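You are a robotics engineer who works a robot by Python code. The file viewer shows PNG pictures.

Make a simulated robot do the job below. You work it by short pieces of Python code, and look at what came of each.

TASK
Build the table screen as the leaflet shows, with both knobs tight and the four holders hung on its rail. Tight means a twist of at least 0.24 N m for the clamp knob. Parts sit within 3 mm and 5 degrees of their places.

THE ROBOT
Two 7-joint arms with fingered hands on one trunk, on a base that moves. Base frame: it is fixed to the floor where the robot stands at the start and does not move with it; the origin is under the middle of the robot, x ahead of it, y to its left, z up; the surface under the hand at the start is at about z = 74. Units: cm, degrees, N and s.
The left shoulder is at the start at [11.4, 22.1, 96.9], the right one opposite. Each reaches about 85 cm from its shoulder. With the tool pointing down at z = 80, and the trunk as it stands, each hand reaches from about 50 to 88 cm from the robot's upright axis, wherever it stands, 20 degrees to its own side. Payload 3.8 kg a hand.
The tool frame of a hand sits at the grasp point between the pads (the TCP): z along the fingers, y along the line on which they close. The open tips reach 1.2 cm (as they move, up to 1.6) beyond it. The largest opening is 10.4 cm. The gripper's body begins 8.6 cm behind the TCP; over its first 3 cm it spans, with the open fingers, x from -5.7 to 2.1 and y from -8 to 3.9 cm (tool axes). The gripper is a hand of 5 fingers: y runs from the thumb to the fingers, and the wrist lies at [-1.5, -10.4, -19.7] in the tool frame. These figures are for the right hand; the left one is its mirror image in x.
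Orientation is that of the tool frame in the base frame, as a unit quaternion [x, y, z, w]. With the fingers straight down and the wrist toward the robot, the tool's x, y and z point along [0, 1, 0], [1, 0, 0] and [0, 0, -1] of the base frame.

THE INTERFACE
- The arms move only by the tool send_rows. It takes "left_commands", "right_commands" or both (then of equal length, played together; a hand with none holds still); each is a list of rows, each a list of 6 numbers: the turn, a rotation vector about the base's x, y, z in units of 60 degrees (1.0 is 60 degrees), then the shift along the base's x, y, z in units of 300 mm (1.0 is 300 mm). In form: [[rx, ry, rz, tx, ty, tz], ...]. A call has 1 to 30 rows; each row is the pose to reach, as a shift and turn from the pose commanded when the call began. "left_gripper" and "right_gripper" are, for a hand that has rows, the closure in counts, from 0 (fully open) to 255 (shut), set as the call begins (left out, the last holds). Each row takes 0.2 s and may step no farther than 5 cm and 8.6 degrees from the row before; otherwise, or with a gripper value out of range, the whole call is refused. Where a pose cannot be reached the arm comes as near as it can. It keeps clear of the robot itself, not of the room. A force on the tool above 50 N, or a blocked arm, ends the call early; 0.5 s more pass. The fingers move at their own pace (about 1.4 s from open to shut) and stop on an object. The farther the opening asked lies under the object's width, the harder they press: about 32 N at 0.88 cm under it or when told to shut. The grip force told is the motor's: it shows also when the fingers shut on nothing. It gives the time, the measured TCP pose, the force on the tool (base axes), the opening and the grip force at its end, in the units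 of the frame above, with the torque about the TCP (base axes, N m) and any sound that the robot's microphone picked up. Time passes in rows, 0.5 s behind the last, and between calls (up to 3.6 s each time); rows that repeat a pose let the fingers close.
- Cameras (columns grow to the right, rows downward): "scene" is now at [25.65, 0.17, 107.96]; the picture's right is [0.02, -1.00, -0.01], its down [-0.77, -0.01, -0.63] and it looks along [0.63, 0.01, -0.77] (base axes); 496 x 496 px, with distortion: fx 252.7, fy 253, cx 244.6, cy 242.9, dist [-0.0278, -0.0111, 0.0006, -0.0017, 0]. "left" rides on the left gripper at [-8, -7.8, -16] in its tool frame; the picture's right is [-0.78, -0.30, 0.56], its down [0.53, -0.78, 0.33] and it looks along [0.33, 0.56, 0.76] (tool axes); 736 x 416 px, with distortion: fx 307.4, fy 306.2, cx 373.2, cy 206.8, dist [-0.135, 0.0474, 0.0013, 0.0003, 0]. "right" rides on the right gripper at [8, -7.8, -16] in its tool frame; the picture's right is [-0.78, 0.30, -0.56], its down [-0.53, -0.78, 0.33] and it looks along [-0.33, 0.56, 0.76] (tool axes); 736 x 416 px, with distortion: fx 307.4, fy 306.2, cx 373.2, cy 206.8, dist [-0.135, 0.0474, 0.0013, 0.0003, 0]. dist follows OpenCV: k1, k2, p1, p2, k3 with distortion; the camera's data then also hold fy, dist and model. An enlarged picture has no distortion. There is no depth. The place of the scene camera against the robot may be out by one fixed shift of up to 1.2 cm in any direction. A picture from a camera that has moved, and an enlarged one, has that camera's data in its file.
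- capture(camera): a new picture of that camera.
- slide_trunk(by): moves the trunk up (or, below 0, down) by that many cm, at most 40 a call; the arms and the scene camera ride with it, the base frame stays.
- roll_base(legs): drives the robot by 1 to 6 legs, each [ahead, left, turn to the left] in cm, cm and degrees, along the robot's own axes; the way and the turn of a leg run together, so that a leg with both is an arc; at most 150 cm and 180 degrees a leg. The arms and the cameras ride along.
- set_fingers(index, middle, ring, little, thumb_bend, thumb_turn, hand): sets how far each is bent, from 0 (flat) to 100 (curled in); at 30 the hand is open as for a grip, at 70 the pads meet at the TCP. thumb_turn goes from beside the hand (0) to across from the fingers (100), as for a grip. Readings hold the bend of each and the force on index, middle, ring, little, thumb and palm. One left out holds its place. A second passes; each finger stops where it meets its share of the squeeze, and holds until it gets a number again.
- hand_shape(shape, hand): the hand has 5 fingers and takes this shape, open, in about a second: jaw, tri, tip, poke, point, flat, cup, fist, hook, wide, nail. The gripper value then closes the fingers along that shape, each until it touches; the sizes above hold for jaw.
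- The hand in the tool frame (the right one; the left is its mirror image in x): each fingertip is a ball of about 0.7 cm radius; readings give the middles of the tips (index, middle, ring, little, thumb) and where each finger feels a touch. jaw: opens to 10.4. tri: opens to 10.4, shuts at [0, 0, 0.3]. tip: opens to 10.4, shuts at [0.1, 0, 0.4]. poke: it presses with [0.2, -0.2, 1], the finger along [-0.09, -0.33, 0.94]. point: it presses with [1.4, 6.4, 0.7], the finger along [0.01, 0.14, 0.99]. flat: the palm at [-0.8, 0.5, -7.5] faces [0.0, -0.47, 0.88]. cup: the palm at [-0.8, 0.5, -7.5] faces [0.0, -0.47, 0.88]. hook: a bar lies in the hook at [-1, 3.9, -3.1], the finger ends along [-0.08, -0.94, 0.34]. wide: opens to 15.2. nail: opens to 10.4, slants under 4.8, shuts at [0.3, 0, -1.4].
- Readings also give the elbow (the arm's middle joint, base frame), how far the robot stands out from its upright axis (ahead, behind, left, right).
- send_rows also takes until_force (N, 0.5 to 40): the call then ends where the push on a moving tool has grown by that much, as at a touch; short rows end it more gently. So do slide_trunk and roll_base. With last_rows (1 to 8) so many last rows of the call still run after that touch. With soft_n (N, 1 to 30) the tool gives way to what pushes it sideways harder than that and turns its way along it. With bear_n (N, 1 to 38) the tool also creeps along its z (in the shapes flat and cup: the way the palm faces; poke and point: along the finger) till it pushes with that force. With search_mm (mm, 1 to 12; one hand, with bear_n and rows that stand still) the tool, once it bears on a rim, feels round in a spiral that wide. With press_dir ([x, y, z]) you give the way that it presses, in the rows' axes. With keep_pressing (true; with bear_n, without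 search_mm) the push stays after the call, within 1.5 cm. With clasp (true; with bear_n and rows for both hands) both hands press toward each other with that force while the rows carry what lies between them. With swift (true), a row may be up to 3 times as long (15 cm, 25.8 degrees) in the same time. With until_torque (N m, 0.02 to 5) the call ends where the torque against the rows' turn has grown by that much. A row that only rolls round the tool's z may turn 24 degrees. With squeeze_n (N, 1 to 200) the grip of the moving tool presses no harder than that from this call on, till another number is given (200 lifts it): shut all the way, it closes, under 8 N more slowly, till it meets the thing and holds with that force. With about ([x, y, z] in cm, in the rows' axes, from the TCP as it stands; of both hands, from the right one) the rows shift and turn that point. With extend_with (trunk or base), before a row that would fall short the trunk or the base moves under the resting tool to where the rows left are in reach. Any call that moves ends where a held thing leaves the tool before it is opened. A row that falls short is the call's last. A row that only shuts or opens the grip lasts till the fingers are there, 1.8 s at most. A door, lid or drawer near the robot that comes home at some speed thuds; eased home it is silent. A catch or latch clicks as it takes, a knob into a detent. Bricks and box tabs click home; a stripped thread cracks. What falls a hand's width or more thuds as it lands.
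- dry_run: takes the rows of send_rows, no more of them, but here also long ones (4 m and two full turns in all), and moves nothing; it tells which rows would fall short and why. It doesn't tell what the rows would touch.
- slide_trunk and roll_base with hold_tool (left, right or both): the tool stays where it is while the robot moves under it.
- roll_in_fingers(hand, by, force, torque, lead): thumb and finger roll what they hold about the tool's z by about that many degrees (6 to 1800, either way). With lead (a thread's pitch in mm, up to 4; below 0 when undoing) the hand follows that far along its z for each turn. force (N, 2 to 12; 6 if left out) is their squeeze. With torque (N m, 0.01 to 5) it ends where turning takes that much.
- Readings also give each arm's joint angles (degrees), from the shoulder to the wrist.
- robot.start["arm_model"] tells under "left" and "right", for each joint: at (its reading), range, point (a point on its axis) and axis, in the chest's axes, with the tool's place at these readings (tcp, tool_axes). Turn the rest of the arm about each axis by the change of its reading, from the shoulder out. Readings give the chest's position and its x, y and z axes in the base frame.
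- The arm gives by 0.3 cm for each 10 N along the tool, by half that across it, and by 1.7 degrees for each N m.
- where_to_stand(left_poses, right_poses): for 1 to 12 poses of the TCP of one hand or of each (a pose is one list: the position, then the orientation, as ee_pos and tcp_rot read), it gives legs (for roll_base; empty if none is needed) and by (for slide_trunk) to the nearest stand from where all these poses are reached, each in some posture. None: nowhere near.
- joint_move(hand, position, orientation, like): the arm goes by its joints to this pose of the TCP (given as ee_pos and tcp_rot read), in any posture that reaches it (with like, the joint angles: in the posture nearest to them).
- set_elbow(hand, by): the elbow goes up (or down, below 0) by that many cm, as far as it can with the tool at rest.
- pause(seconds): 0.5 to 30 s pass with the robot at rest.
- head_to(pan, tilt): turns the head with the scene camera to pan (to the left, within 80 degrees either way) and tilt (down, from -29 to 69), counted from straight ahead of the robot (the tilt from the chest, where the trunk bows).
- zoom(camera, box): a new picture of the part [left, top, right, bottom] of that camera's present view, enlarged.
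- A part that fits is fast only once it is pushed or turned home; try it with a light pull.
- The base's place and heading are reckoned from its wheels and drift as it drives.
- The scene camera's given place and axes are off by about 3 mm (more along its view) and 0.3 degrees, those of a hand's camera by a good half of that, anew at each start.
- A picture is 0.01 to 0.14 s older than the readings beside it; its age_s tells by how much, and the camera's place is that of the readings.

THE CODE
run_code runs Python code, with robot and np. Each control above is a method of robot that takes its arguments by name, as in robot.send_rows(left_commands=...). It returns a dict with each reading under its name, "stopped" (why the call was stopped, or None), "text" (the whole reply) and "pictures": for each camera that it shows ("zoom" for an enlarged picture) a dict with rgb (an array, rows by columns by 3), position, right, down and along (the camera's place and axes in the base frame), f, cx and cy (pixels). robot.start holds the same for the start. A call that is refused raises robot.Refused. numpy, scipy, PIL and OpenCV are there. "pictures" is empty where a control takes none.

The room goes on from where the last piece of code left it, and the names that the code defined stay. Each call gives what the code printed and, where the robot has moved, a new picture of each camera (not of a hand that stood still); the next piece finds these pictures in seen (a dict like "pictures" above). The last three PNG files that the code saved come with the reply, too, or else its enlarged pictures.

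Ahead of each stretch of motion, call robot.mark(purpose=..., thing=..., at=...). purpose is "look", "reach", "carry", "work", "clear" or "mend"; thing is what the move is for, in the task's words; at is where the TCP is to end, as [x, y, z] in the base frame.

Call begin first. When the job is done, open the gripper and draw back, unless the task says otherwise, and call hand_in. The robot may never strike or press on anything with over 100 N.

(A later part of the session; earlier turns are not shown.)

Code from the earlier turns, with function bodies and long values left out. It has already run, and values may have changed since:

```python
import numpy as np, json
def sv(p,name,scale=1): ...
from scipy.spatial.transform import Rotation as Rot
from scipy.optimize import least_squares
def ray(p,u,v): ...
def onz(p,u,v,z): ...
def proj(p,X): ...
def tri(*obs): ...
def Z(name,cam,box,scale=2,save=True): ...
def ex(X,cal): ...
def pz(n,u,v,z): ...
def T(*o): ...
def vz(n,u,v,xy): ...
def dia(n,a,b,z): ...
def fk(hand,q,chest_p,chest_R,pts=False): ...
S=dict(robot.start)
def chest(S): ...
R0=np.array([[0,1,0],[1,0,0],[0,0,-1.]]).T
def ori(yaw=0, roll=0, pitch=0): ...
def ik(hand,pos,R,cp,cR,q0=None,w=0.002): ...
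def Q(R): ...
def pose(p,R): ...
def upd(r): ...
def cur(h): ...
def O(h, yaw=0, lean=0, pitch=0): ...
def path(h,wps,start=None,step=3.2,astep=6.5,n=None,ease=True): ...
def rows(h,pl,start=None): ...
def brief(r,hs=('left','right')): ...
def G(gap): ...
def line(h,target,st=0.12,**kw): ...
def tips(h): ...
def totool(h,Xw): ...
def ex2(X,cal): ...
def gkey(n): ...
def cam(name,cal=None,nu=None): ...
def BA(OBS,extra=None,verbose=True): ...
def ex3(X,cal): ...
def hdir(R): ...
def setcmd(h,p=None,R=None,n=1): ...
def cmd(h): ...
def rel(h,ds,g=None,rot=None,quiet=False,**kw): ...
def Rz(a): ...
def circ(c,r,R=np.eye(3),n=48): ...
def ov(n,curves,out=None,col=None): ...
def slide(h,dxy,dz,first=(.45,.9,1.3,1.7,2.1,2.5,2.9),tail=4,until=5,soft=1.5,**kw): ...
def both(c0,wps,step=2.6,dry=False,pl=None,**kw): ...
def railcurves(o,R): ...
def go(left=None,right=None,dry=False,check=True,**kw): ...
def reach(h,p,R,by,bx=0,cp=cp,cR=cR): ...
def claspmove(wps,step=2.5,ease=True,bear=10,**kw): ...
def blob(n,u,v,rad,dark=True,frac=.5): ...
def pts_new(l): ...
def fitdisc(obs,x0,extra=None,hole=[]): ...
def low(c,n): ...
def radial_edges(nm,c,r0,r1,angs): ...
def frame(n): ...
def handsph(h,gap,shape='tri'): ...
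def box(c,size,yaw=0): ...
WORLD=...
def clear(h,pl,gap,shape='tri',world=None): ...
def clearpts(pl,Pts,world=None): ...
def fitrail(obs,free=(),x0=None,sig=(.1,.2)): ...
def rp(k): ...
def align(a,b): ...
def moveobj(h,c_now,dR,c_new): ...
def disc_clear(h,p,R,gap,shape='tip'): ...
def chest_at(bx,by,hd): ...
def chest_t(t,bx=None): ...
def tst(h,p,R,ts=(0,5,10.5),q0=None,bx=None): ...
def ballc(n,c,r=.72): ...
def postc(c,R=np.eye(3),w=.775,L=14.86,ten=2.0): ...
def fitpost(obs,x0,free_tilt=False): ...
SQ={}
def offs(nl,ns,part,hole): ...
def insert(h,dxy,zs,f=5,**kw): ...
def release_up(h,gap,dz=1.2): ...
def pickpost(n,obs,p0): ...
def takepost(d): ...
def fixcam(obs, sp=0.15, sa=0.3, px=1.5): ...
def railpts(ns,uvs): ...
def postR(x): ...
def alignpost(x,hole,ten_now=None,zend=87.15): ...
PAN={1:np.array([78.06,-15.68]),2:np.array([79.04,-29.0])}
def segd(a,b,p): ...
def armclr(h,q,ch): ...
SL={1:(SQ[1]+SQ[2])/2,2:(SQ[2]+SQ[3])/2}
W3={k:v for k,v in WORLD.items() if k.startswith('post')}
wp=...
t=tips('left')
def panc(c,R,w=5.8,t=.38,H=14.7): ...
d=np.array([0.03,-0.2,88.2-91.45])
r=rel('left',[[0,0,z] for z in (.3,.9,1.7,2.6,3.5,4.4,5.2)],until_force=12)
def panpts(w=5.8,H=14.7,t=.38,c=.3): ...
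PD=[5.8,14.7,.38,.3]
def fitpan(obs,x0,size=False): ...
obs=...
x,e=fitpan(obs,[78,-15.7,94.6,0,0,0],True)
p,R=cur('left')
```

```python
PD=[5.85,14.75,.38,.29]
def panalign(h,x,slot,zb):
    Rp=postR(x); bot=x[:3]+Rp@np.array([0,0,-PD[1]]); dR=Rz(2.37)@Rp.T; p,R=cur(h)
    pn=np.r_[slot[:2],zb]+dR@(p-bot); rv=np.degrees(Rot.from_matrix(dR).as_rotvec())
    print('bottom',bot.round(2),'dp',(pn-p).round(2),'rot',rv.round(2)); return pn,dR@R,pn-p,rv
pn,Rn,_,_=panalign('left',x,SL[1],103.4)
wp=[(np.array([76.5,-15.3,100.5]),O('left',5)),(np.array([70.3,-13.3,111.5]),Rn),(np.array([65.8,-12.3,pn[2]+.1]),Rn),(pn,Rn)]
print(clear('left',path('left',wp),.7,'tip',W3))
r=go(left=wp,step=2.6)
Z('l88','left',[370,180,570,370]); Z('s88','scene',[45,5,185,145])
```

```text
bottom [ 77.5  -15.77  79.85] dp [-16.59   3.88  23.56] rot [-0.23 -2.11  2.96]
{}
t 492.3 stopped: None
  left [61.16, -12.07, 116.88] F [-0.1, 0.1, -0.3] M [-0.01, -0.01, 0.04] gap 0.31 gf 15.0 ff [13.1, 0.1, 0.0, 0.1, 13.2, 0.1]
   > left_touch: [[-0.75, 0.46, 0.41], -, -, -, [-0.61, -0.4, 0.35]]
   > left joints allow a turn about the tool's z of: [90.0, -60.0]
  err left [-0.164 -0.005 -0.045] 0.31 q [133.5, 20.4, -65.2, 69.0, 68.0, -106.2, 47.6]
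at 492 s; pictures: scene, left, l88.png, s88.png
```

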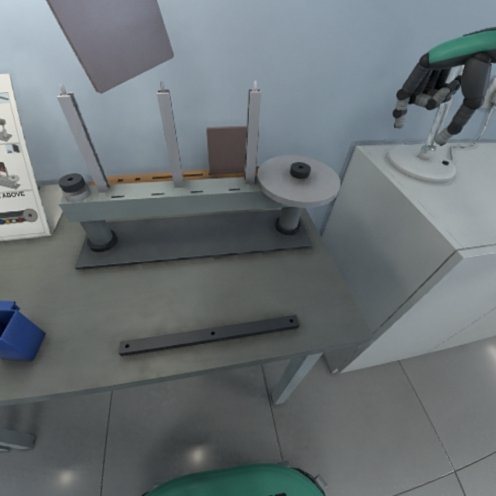

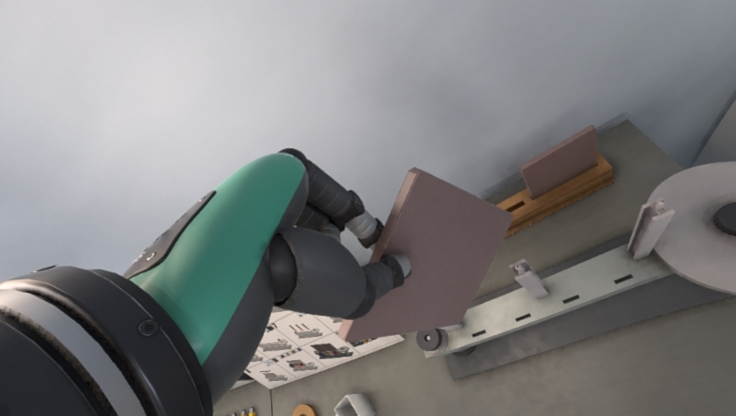

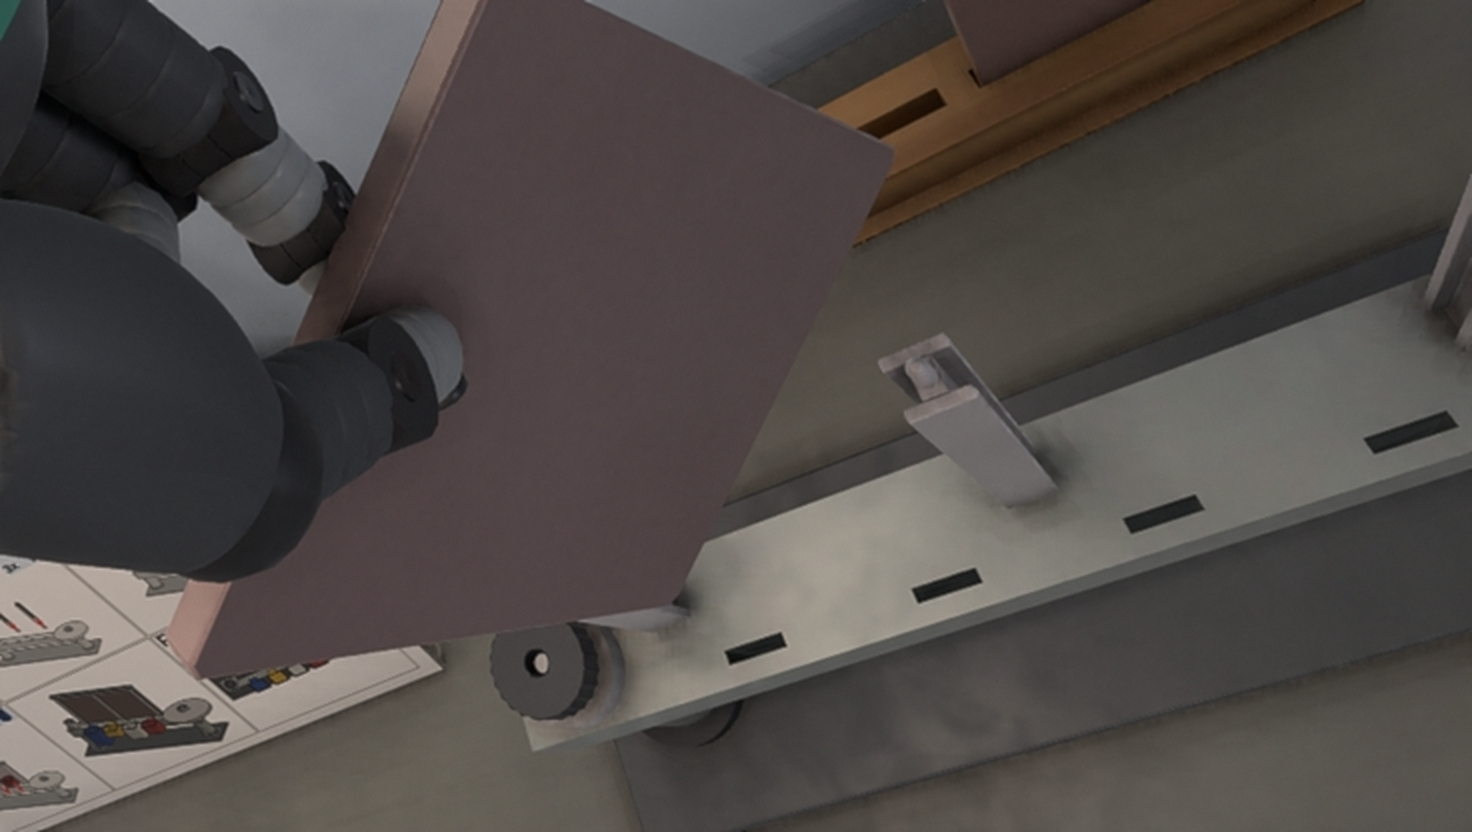

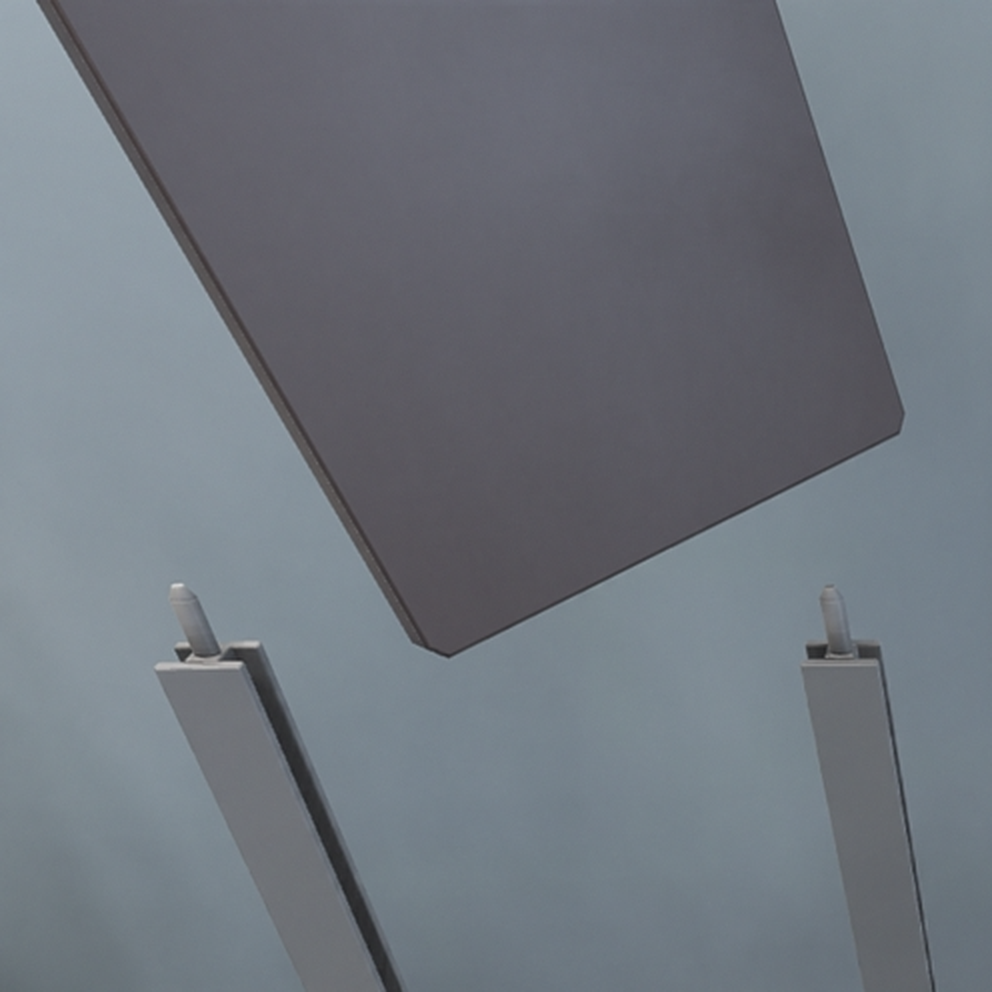

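```python
print(S['left_fingertips'],S['left_bend'],S['left_touch'])
Z('l88b','left',[320,150,540,360]); Z('l88c','left',[335,200,435,300])
obs=[('l88','BRb',(888,146)),('l88','BRa',(893,154)),('l88','BLa',(680,597)),('l88','BLb',(668,604)),('l88','TLb',(205,677)),('l88','TLa',(192,667)),('l88','kTLa',(168,640))]+[('s88',k,uv) for k,uv in dict(BLb=(426,643),BLa=(450,656),BRa=(900,433),BRb=(904,412),kBLb=(412,640)).items()]
x,e=fitpan(obs,[61.4,-12,118,40,0,0],False); print(x.round(2),e)
```

```text
[[-0.73, 0.7, 0.38], [0.8, -0.24, -5.86], [2.53, -0.56, -6.51], [3.65, -0.57, -7.01], [-0.76, -0.73, 0.18]] [70.0, 100.0, 100.0, 100.0, 69.0, 98.0] [[-0.75, 0.46, 0.41], None, None, None, [-0.61, -0.4, 0.35]]
[ 60.92 -12.31 117.96  39.36 -11.65  -5.05   5.85  14.75   0.38   0.29] [ 1.4 -4.4 -4.3  2.   0.9 -1.8  1.5  3.1 -2.4  4.4  3.   0.   0.3 -5.6
 -1.   4.1 -2.1  0.8  2.5 -1.4  4.  -1.6 -3.6 -0.5]
at 492 s; pictures: l88b.png, l88c.png
```

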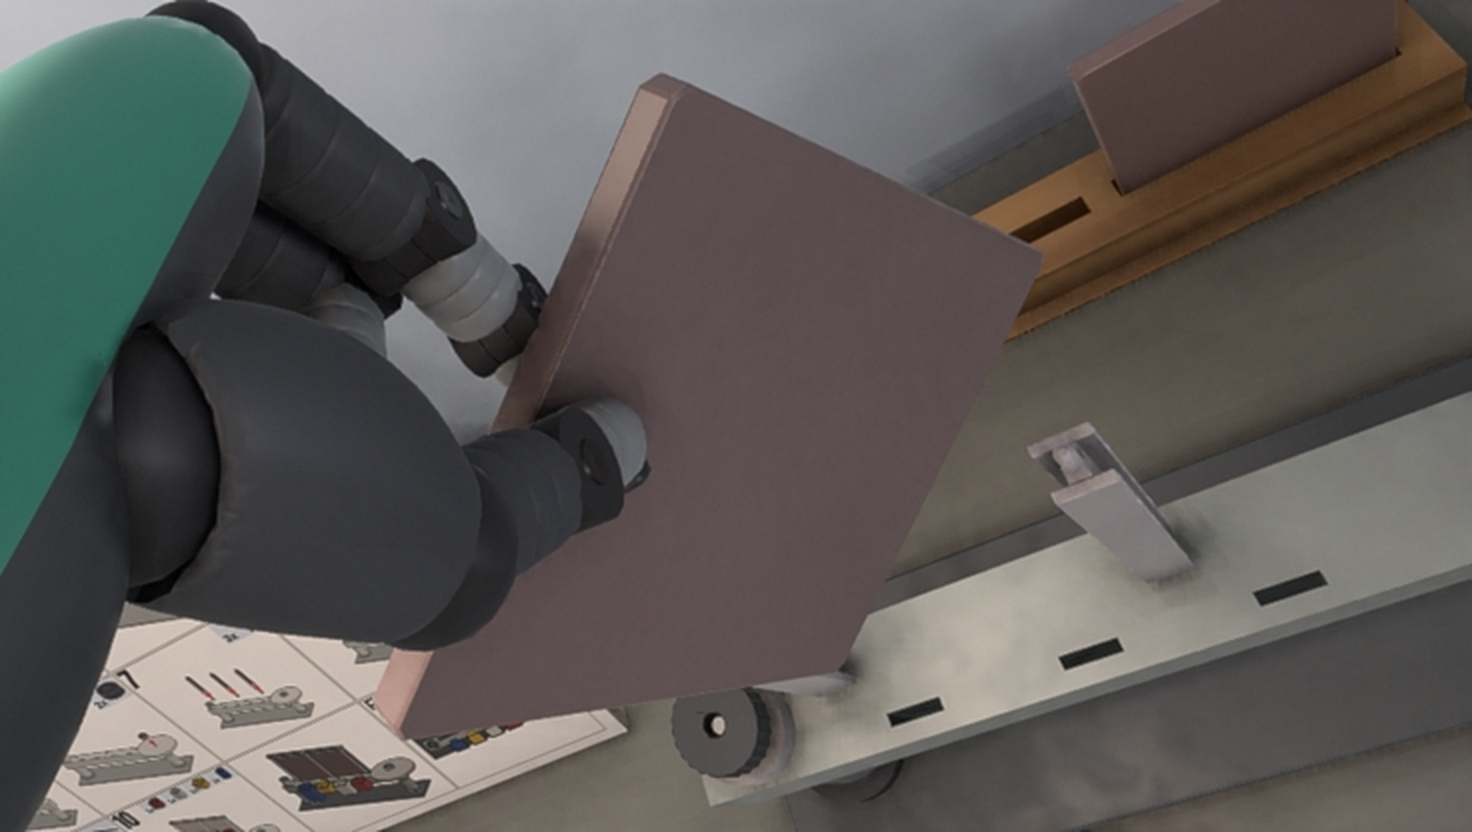

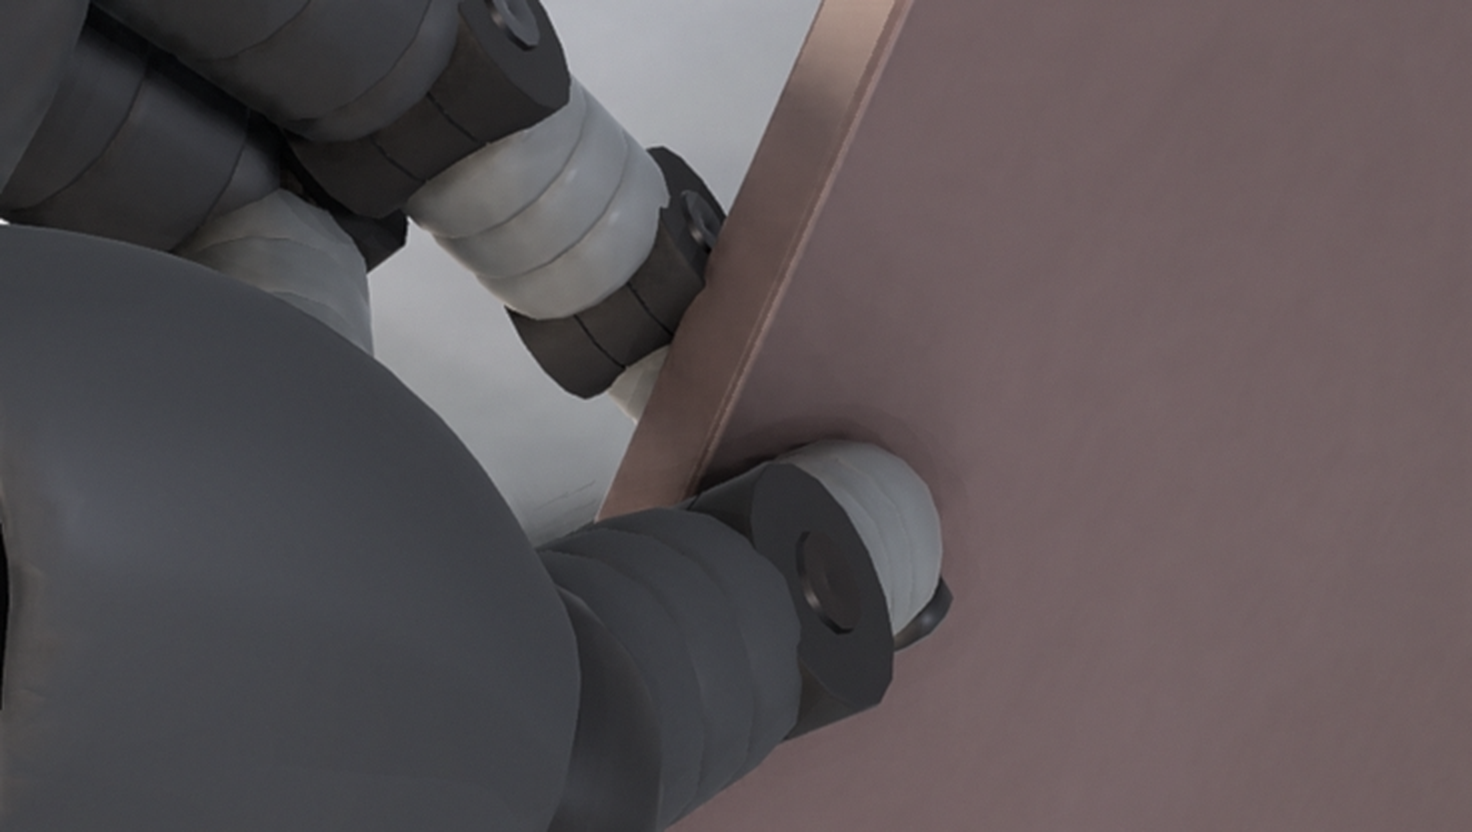

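```python
obs2=obs+[('l88b','TRa',(668,97)),('l88b','TRb',(688,87)),('l88b','kTRa',(640,85)),('l88b','kTRb',(662,73))]
x,e=fitpan(obs2,x[:6],False); print(x.round(2),e)
Rp=postR(x); t=tips('left')
for i in (0,4,1): print(i,(Rp.T@(t[i]-x[:3])).round(2))
p,R=cur('left'); print('panel axes in tool',(R.T@Rp).round(2))
for i in (0,4): print('touch',(Rp.T@(p+R@np.array(S['left_touch'][i])-x[:3])).round(2))
M=panpts(*PD); print({k:(x[:3]+Rp@M[k]).round(1) for k in ('BLa','BRa','TLa','TRa')})
ov('l88c',[ballc('l88c',t[0]),ballc('l88c',t[4])]+panc(x[:3],Rp))
```

```text
[ 60.86 -12.3  117.93  38.83 -11.65  -5.3    5.85  14.75   0.38   0.29] [ 3.2 -3.4 -2.7  2.9 -0.9 -3.5 -0.3  1.3 -2.4  5.8  3.1  1.7  0.4 -4.3
 -1.7  5.5 -2.8  2.1  3.5 -0.9  5.  -1.1 -4.   0.6  3.7 -0.   2.7 -2.7
 -3.1 -1.6 -6.3 -1.8]
0 [ 0.69 -0.68 -1.55]
4 [-0.56  0.01 -1.32]
1 [ 0.15 -0.11  4.9 ]
panel axes in tool [[ 0.52  0.83  0.21]
 [ 0.85 -0.52 -0.03]
 [ 0.09  0.19 -0.98]]
touch [ 0.48 -0.57 -1.58]
touch [-0.19 -0.01 -1.46]
{'BLa': array([ 58.5, -11.3, 102.4]), 'BRa': array([ 65.3, -19.7, 104.8]), 'TLa': array([ 57.1,  -8.3, 116.8]), 'TRa': array([ 64. , -16.8, 119.1])}
at 492 s; pictures: l88c_o.png
```

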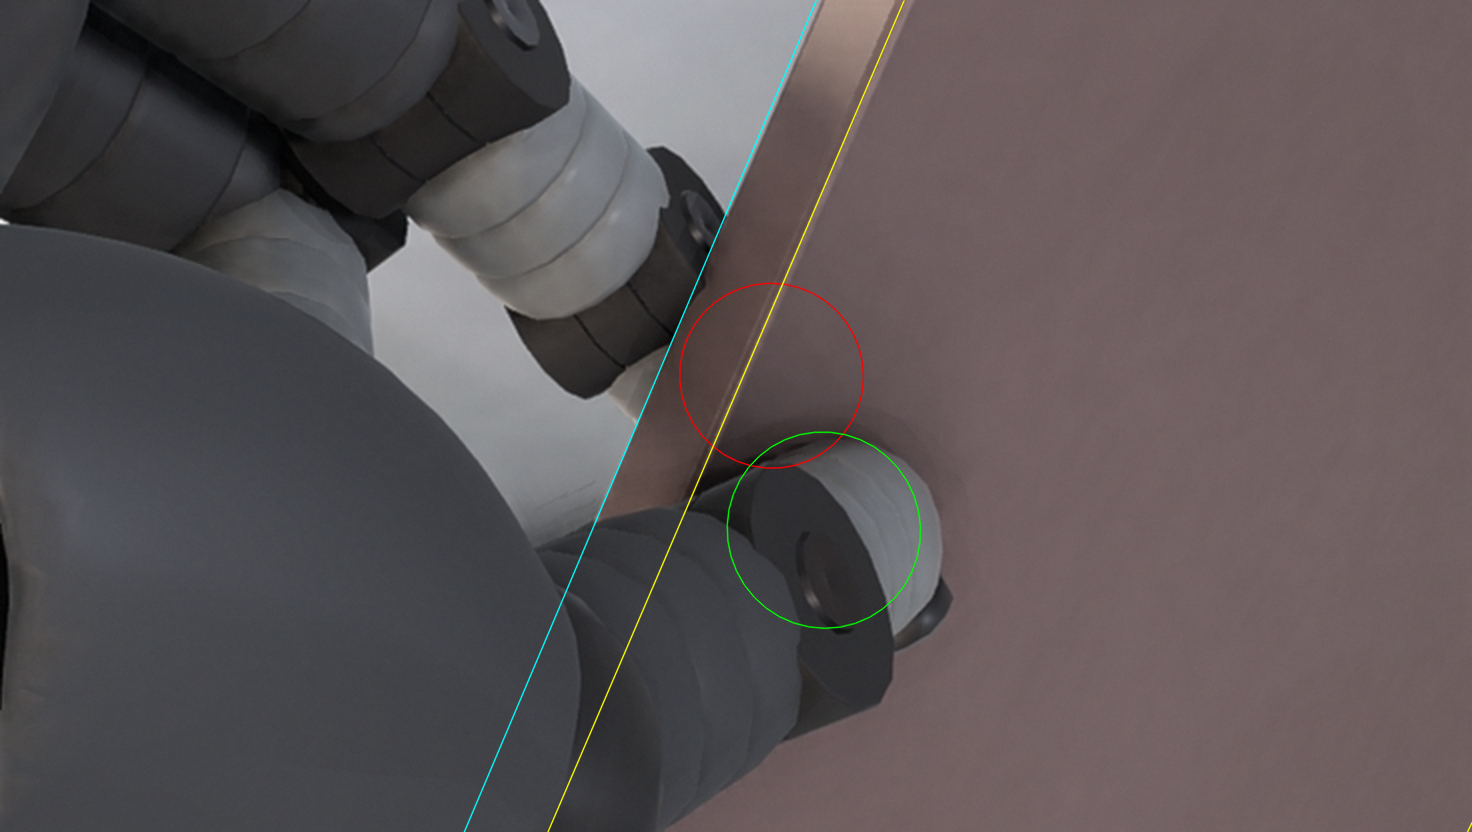

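```python
robot.mark(purpose='mend',thing='left panel',at=[61.4,-12.0,117.4])
setcmd('left')
pn,Rn,dp,rv=panalign('left',x,SL[1],103.9)
print(pn,Rot.from_matrix(Rn@R0.T).as_euler('zyx',degrees=True))
r=go(left=[(pn,Rn)],astep=4.5)
print(S['left_fingertips'])
Z('l89','left',[320,150,560,380]); Z('s89','scene',[45,5,185,145])
```

```text
bottom [ 62.21 -15.28 103.55] dp [0.67 0.35 0.76] rot [ 12.94   1.42 -36.31]
[ 61.831 -11.723 117.643] [-29.032  -4.435  11.276]
t 495.0 stopped: None
  left [61.89, -11.77, 117.73] F [-0.1, -0.2, -0.2] M [0.01, 0.02, 0.0] gap 0.31 gf 15.5 ff [13.0, 0.0, 0.1, 0.1, 13.2, 0.0]
   > left_touch: [[-0.25, 0.48, 0.38], -, -, -, [-0.3, -0.42, 0.33]]
   > left joints allow a turn about the tool's z of: [40.0, -100.0]
  err left [ 0.059 -0.047  0.087] 0.24 q [132.7, 18.9, -61.1, 61.6, 74.8, -101.0, 6.6]
[[-0.38, 0.6, 0.46], [0.8, -0.24, -5.86], [2.53, -0.56, -6.51], [3.65, -0.57, -7.01], [-0.26, -0.84, 0.31]]
at 495 s; pictures: scene, left, l89.png, s89.png
```

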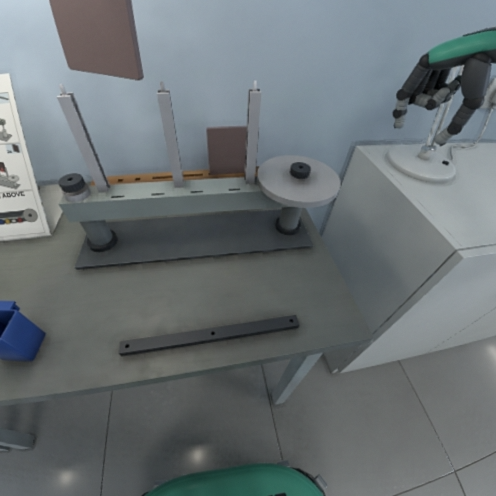

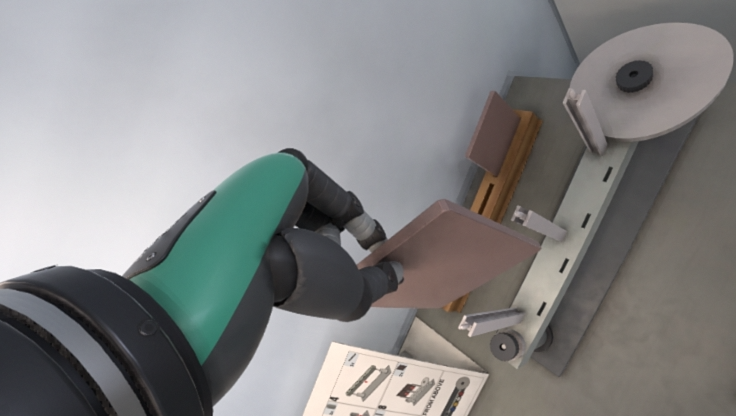

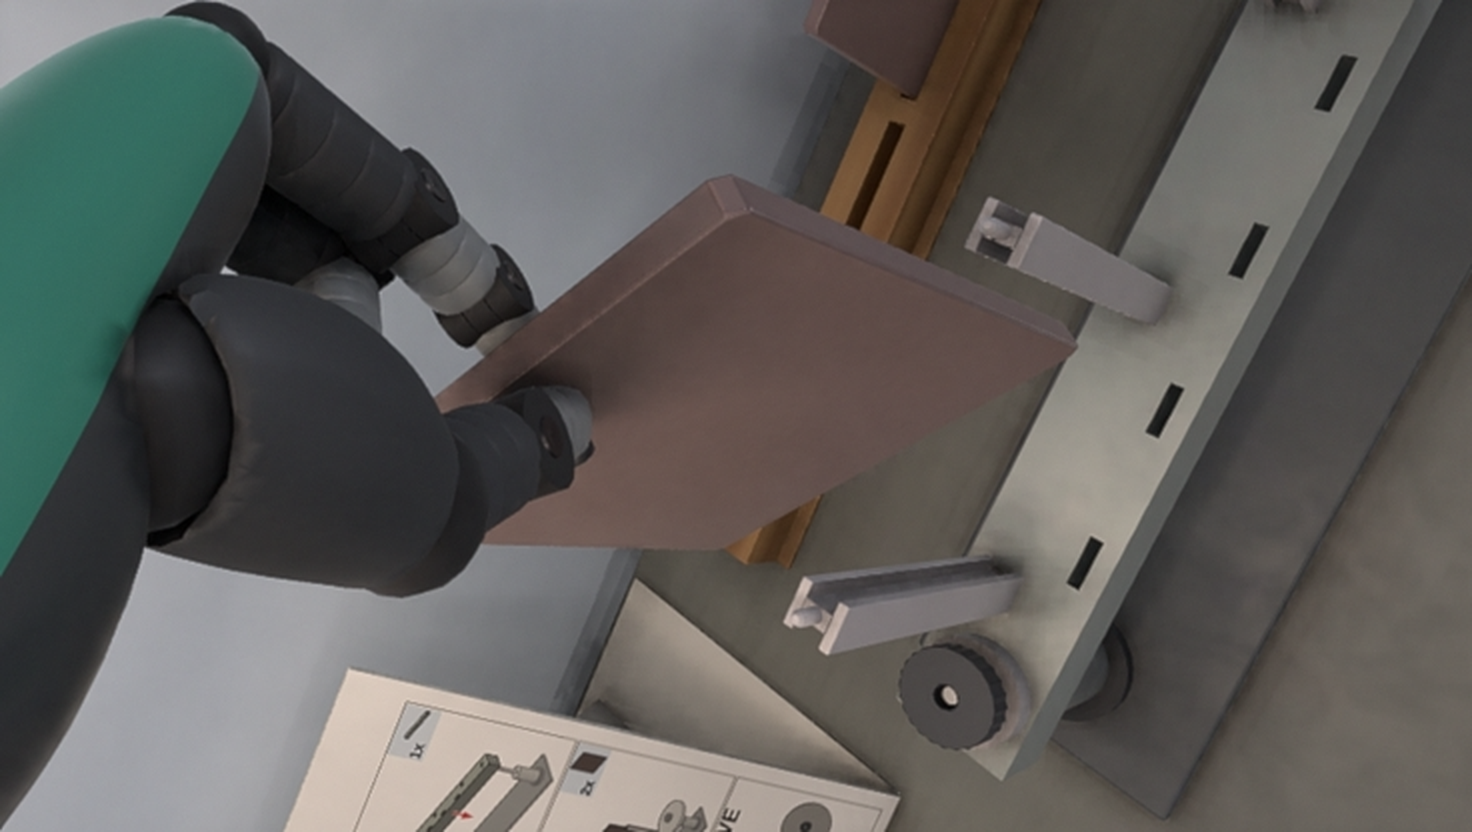

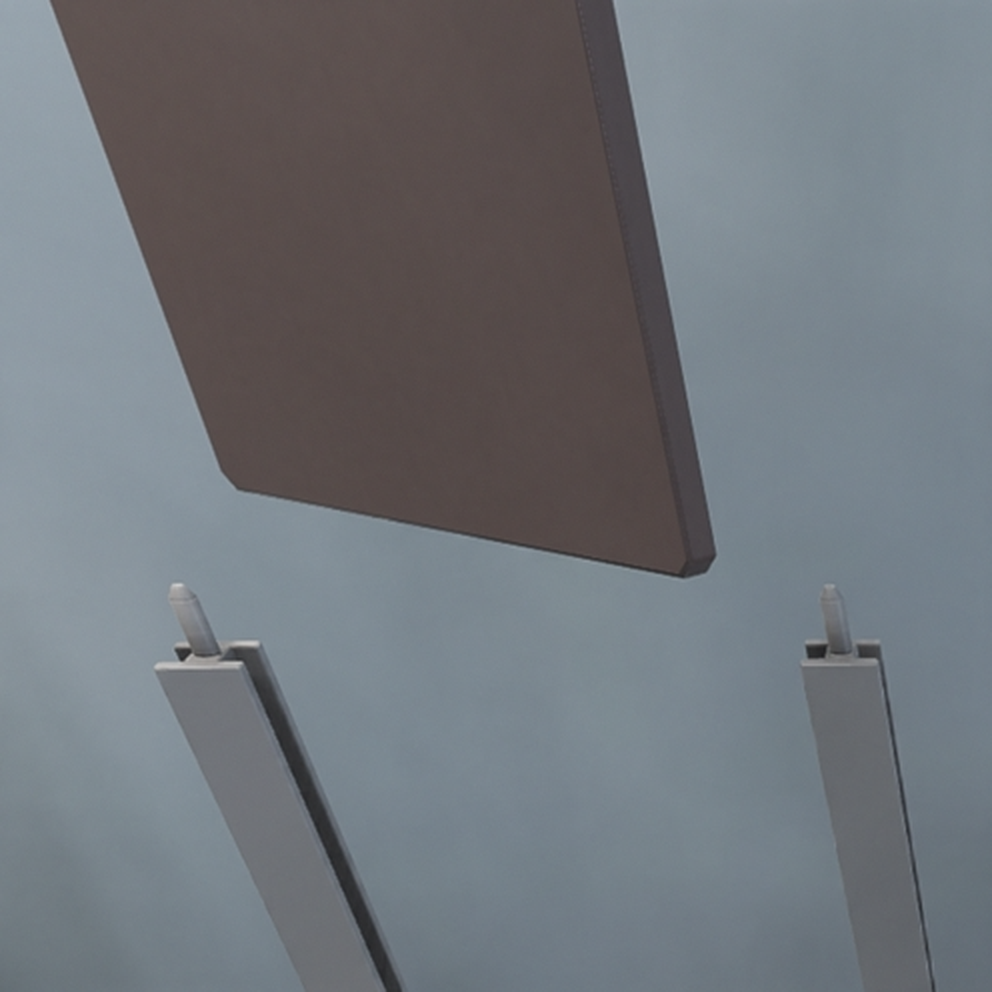

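```python
Z('s89b','scene',[45,5,185,145])
obs=[('l89',k,uv) for k,uv in dict(TRa=(725,219),TRb=(747,210),kTRa=(708,181),kTRb=(731,174),BRb=(1074,342),BRa=(1076,349),BLb=(722,549)).items()]+[('s89',k,uv) for k,uv in dict(BLb=(221,470),BLa=(239,489),BRa=(682,577),BRb=(688,559),kBRb=(715,555)).items()]
x,e=fitpan(obs,[61.4,-12,118,-30,0,0],False); print(x.round(2),e)
Rp=postR(x); t=tips('left')
for i in (0,4): print(i,(Rp.T@(t[i]-x[:3])).round(2))
p,R=cur('left'); print('panel axes in tool',(R.T@Rp).round(2))
M=panpts(*PD); print({k:(x[:3]+Rp@M[k]).round(1) for k in ('BLa','BRa','TLa','TRa')})
```

```text
[ 61.88 -11.83 118.58 -29.95   1.31   3.14   5.85  14.75   0.38   0.29] [ 0.3 -0.7  3.8  1.5 -2.1 -1.2 -0.3 -0.8  4.6  2.3 -4.3  3.2 -6.7 -1.
 -0.5  2.8 -1.6  3.2 -0.8 -1.9  2.2 -0.   2.9 -3.1]
0 [ 0.65 -0.2  -1.37]
4 [-0.8  -0.14 -1.24]
panel axes in tool [[-0.02  0.98  0.22]
 [ 1.    0.01  0.03]
 [ 0.03  0.22 -0.98]]
{'BLa': array([ 63.5,  -6.5, 103.8]), 'BRa': array([ 58. , -16.1, 103.9]), 'TLa': array([ 64.3,  -6.8, 118.6]), 'TRa': array([ 58.8, -16.5, 118.6])}
at 495 s; pictures: s89b.png
```

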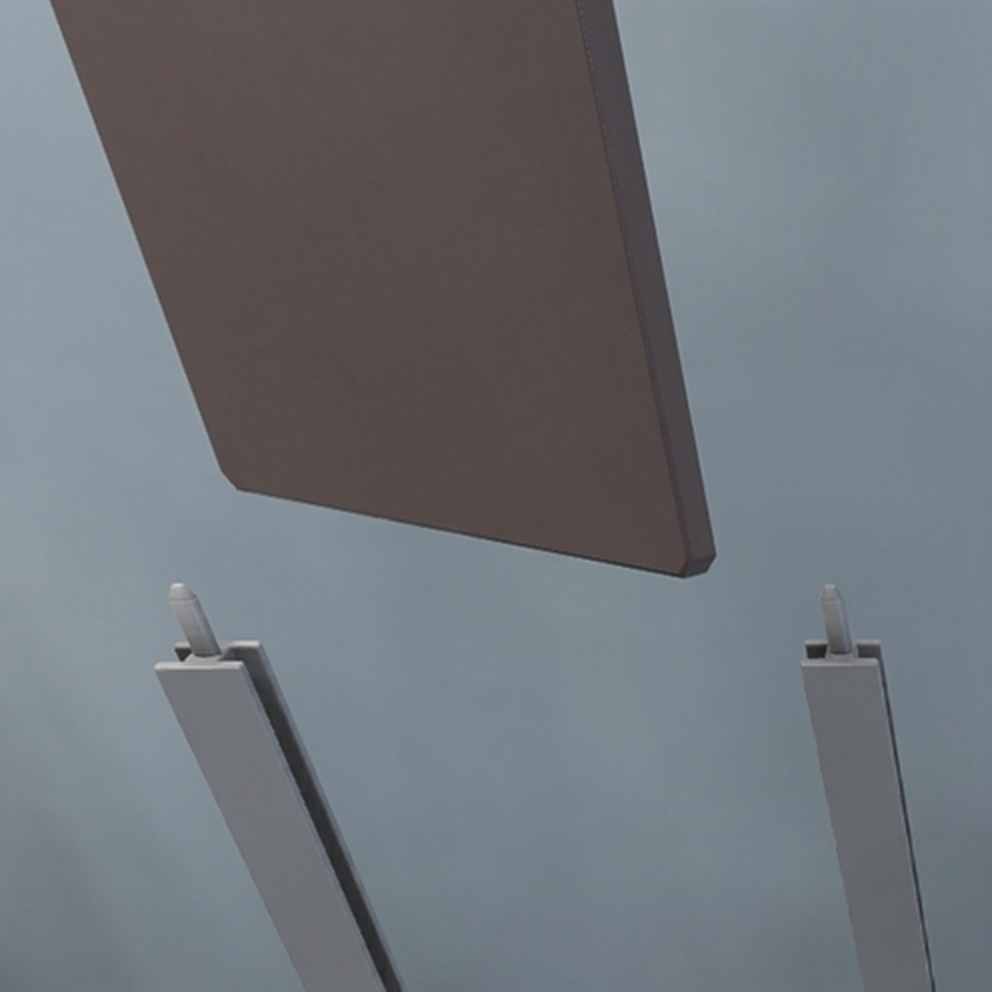

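```python
pn,Rn,dp,rv=panalign('left',x,SL[1],103.7)
print(pn,Rot.from_matrix(Rn@R0.T).as_euler('zyx',degrees=True))
r=go(left=[(pn,Rn)],astep=4.0,squeeze_n=8)
print(S['left_fingertips'])
Z('l90','left',[320,150,560,380]); Z('s90','scene',[45,5,185,145])
```

```text
bottom [ 61.07 -11.49 103.86] dp [-0.46 -0.13 -0.13] rot [-0.38 -3.43 32.31]
[ 61.43  -11.899 117.596] [ 3.374 -1.158 12.685]
t 497.6 stopped: None
  left [61.46, -11.91, 117.74] F [0.4, -0.1, -0.3] M [0.01, -0.01, 0.01] gap 0.27 gf 8.4 ff [6.5, 0.0, 0.1, 0.0, 6.7, 0.1]
   > left_touch: [[-0.24, 0.38, 0.42], -, -, -, [-0.09, -0.36, 0.27]]
   > left joints allow a turn about the tool's z of: [70.0, -60.0]
  err left [ 0.03  -0.011  0.144] 0.25 q [137.1, 14.4, -69.4, 61.7, 64.2, -108.9, 35.7]
[[-0.07, 0.73, 0.38], [0.8, -0.24, -5.86], [2.53, -0.56, -6.51], [3.65, -0.57, -7.01], [-0.24, -0.78, 0.26]]
at 498 s; pictures: scene, left, l90.png, s90.png
```

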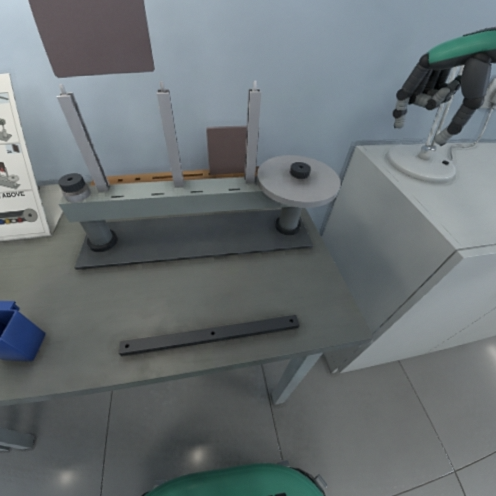

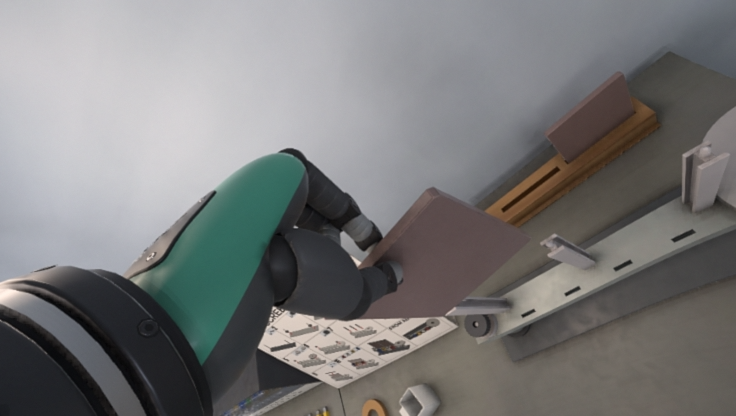

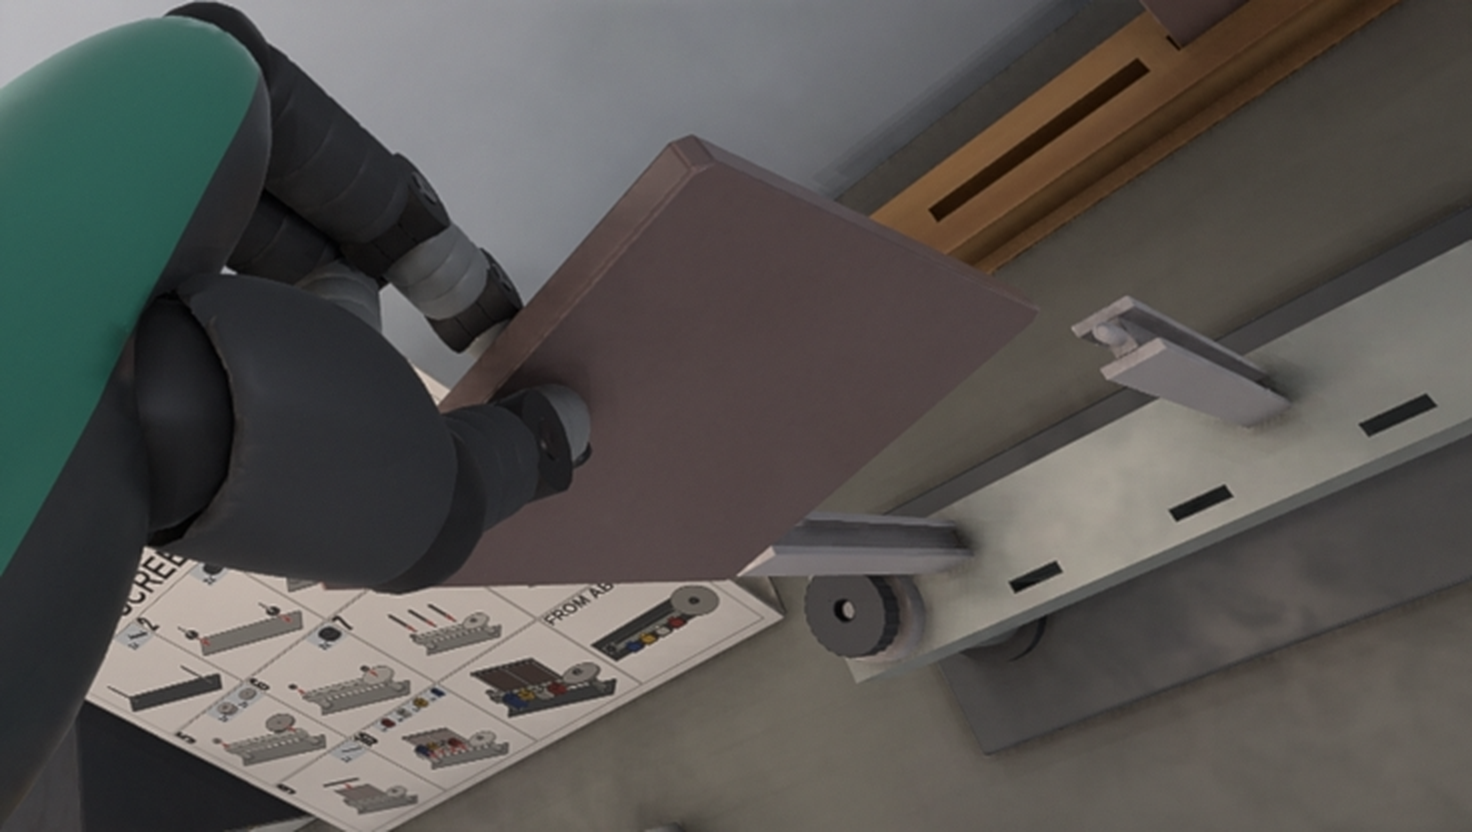

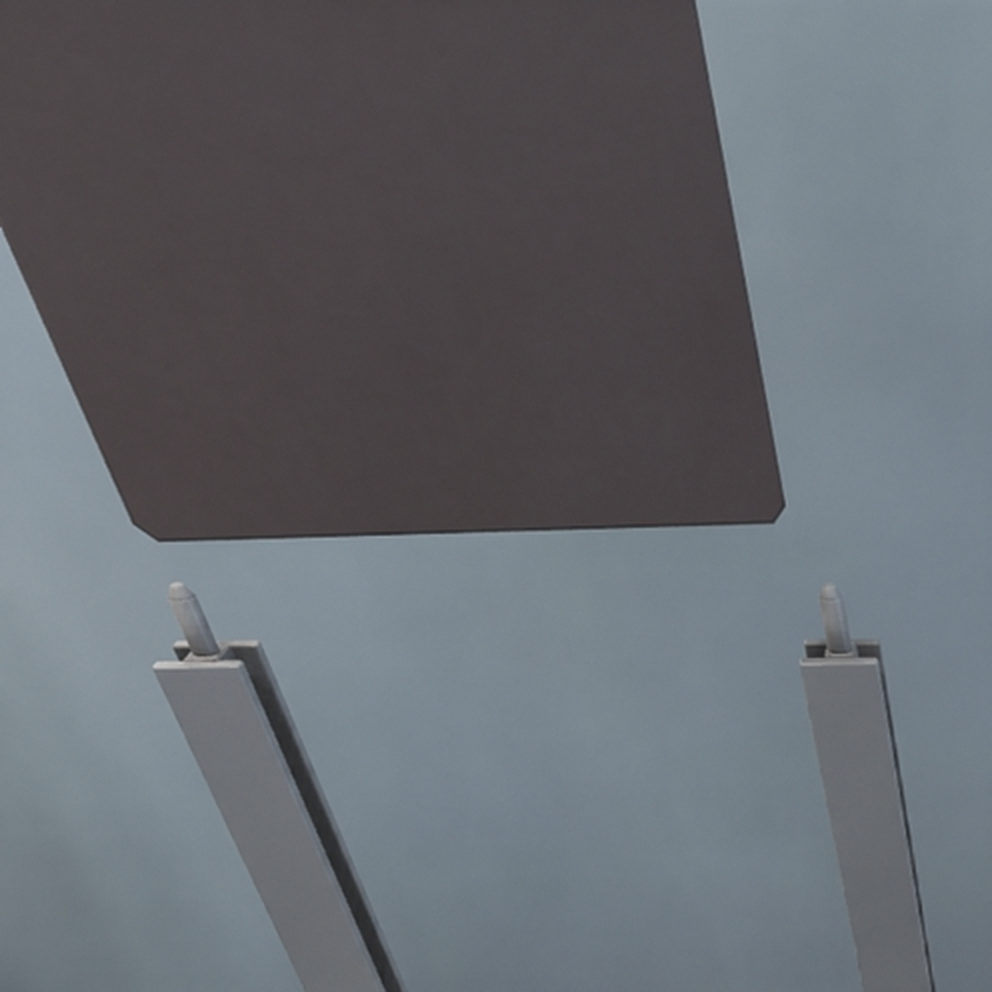

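```python
obs=[('l90',k,uv) for k,uv in dict(TRa=(692,171),TRb=(714,162),kTRa=(671,142),kTRb=(692,134),BRb=(1036,308),BRa=(1037,316),BLb=(730,580)).items()]+[('s90',k,uv) for k,uv in dict(BLb=(133,522),BLa=(159,541),BRa=(776,522),BRb=(785,505)).items()]
x,e=fitpan(obs,[61.4,-12,118,10,0,0],False); print(x.round(2),e)
r=upd(robot.pause(seconds=1.0)); brief(r,('left',)); print(S['left_fingertips'])
Z('l91','left',[320,150,560,380]); Z('s91','scene',[45,5,185,145])
```

```text
[ 61.45 -11.92 118.55  13.61   0.77  -0.23   5.85  14.75   0.38   0.29] [ 1.3  0.3  2.   0.5 -2.2 -0.4 -1.1 -0.8  1.9  0.2 -4.   1.9 -5.3  2.9
  0.9  1.3  0.8  0.1  0.4 -0.3  3.  -0.5]
t 498.6 stopped: None
  left [61.46, -11.92, 117.74] F [1.5, 0.2, -1.0] M [0.02, -0.02, 0.03] gap 0.26 gf 8.5 ff [6.7, 0.1, 0.0, 0.0, 6.7, 0.0]
   > left_mean force: [-0.16, -0.09, -0.95]
   > left_touch: [[-0.02, 0.4, 0.42], -, -, -, [-0.14, -0.46, 0.26]]
   > right_mean force: [-0.08, -0.05, 0.05]
[[-0.07, 0.73, 0.38], [0.8, -0.24, -5.86], [2.53, -0.56, -6.51], [3.65, -0.57, -7.01], [-0.12, -0.83, 0.31]]
at 499 s; pictures: scene, l91.png, s91.png
```

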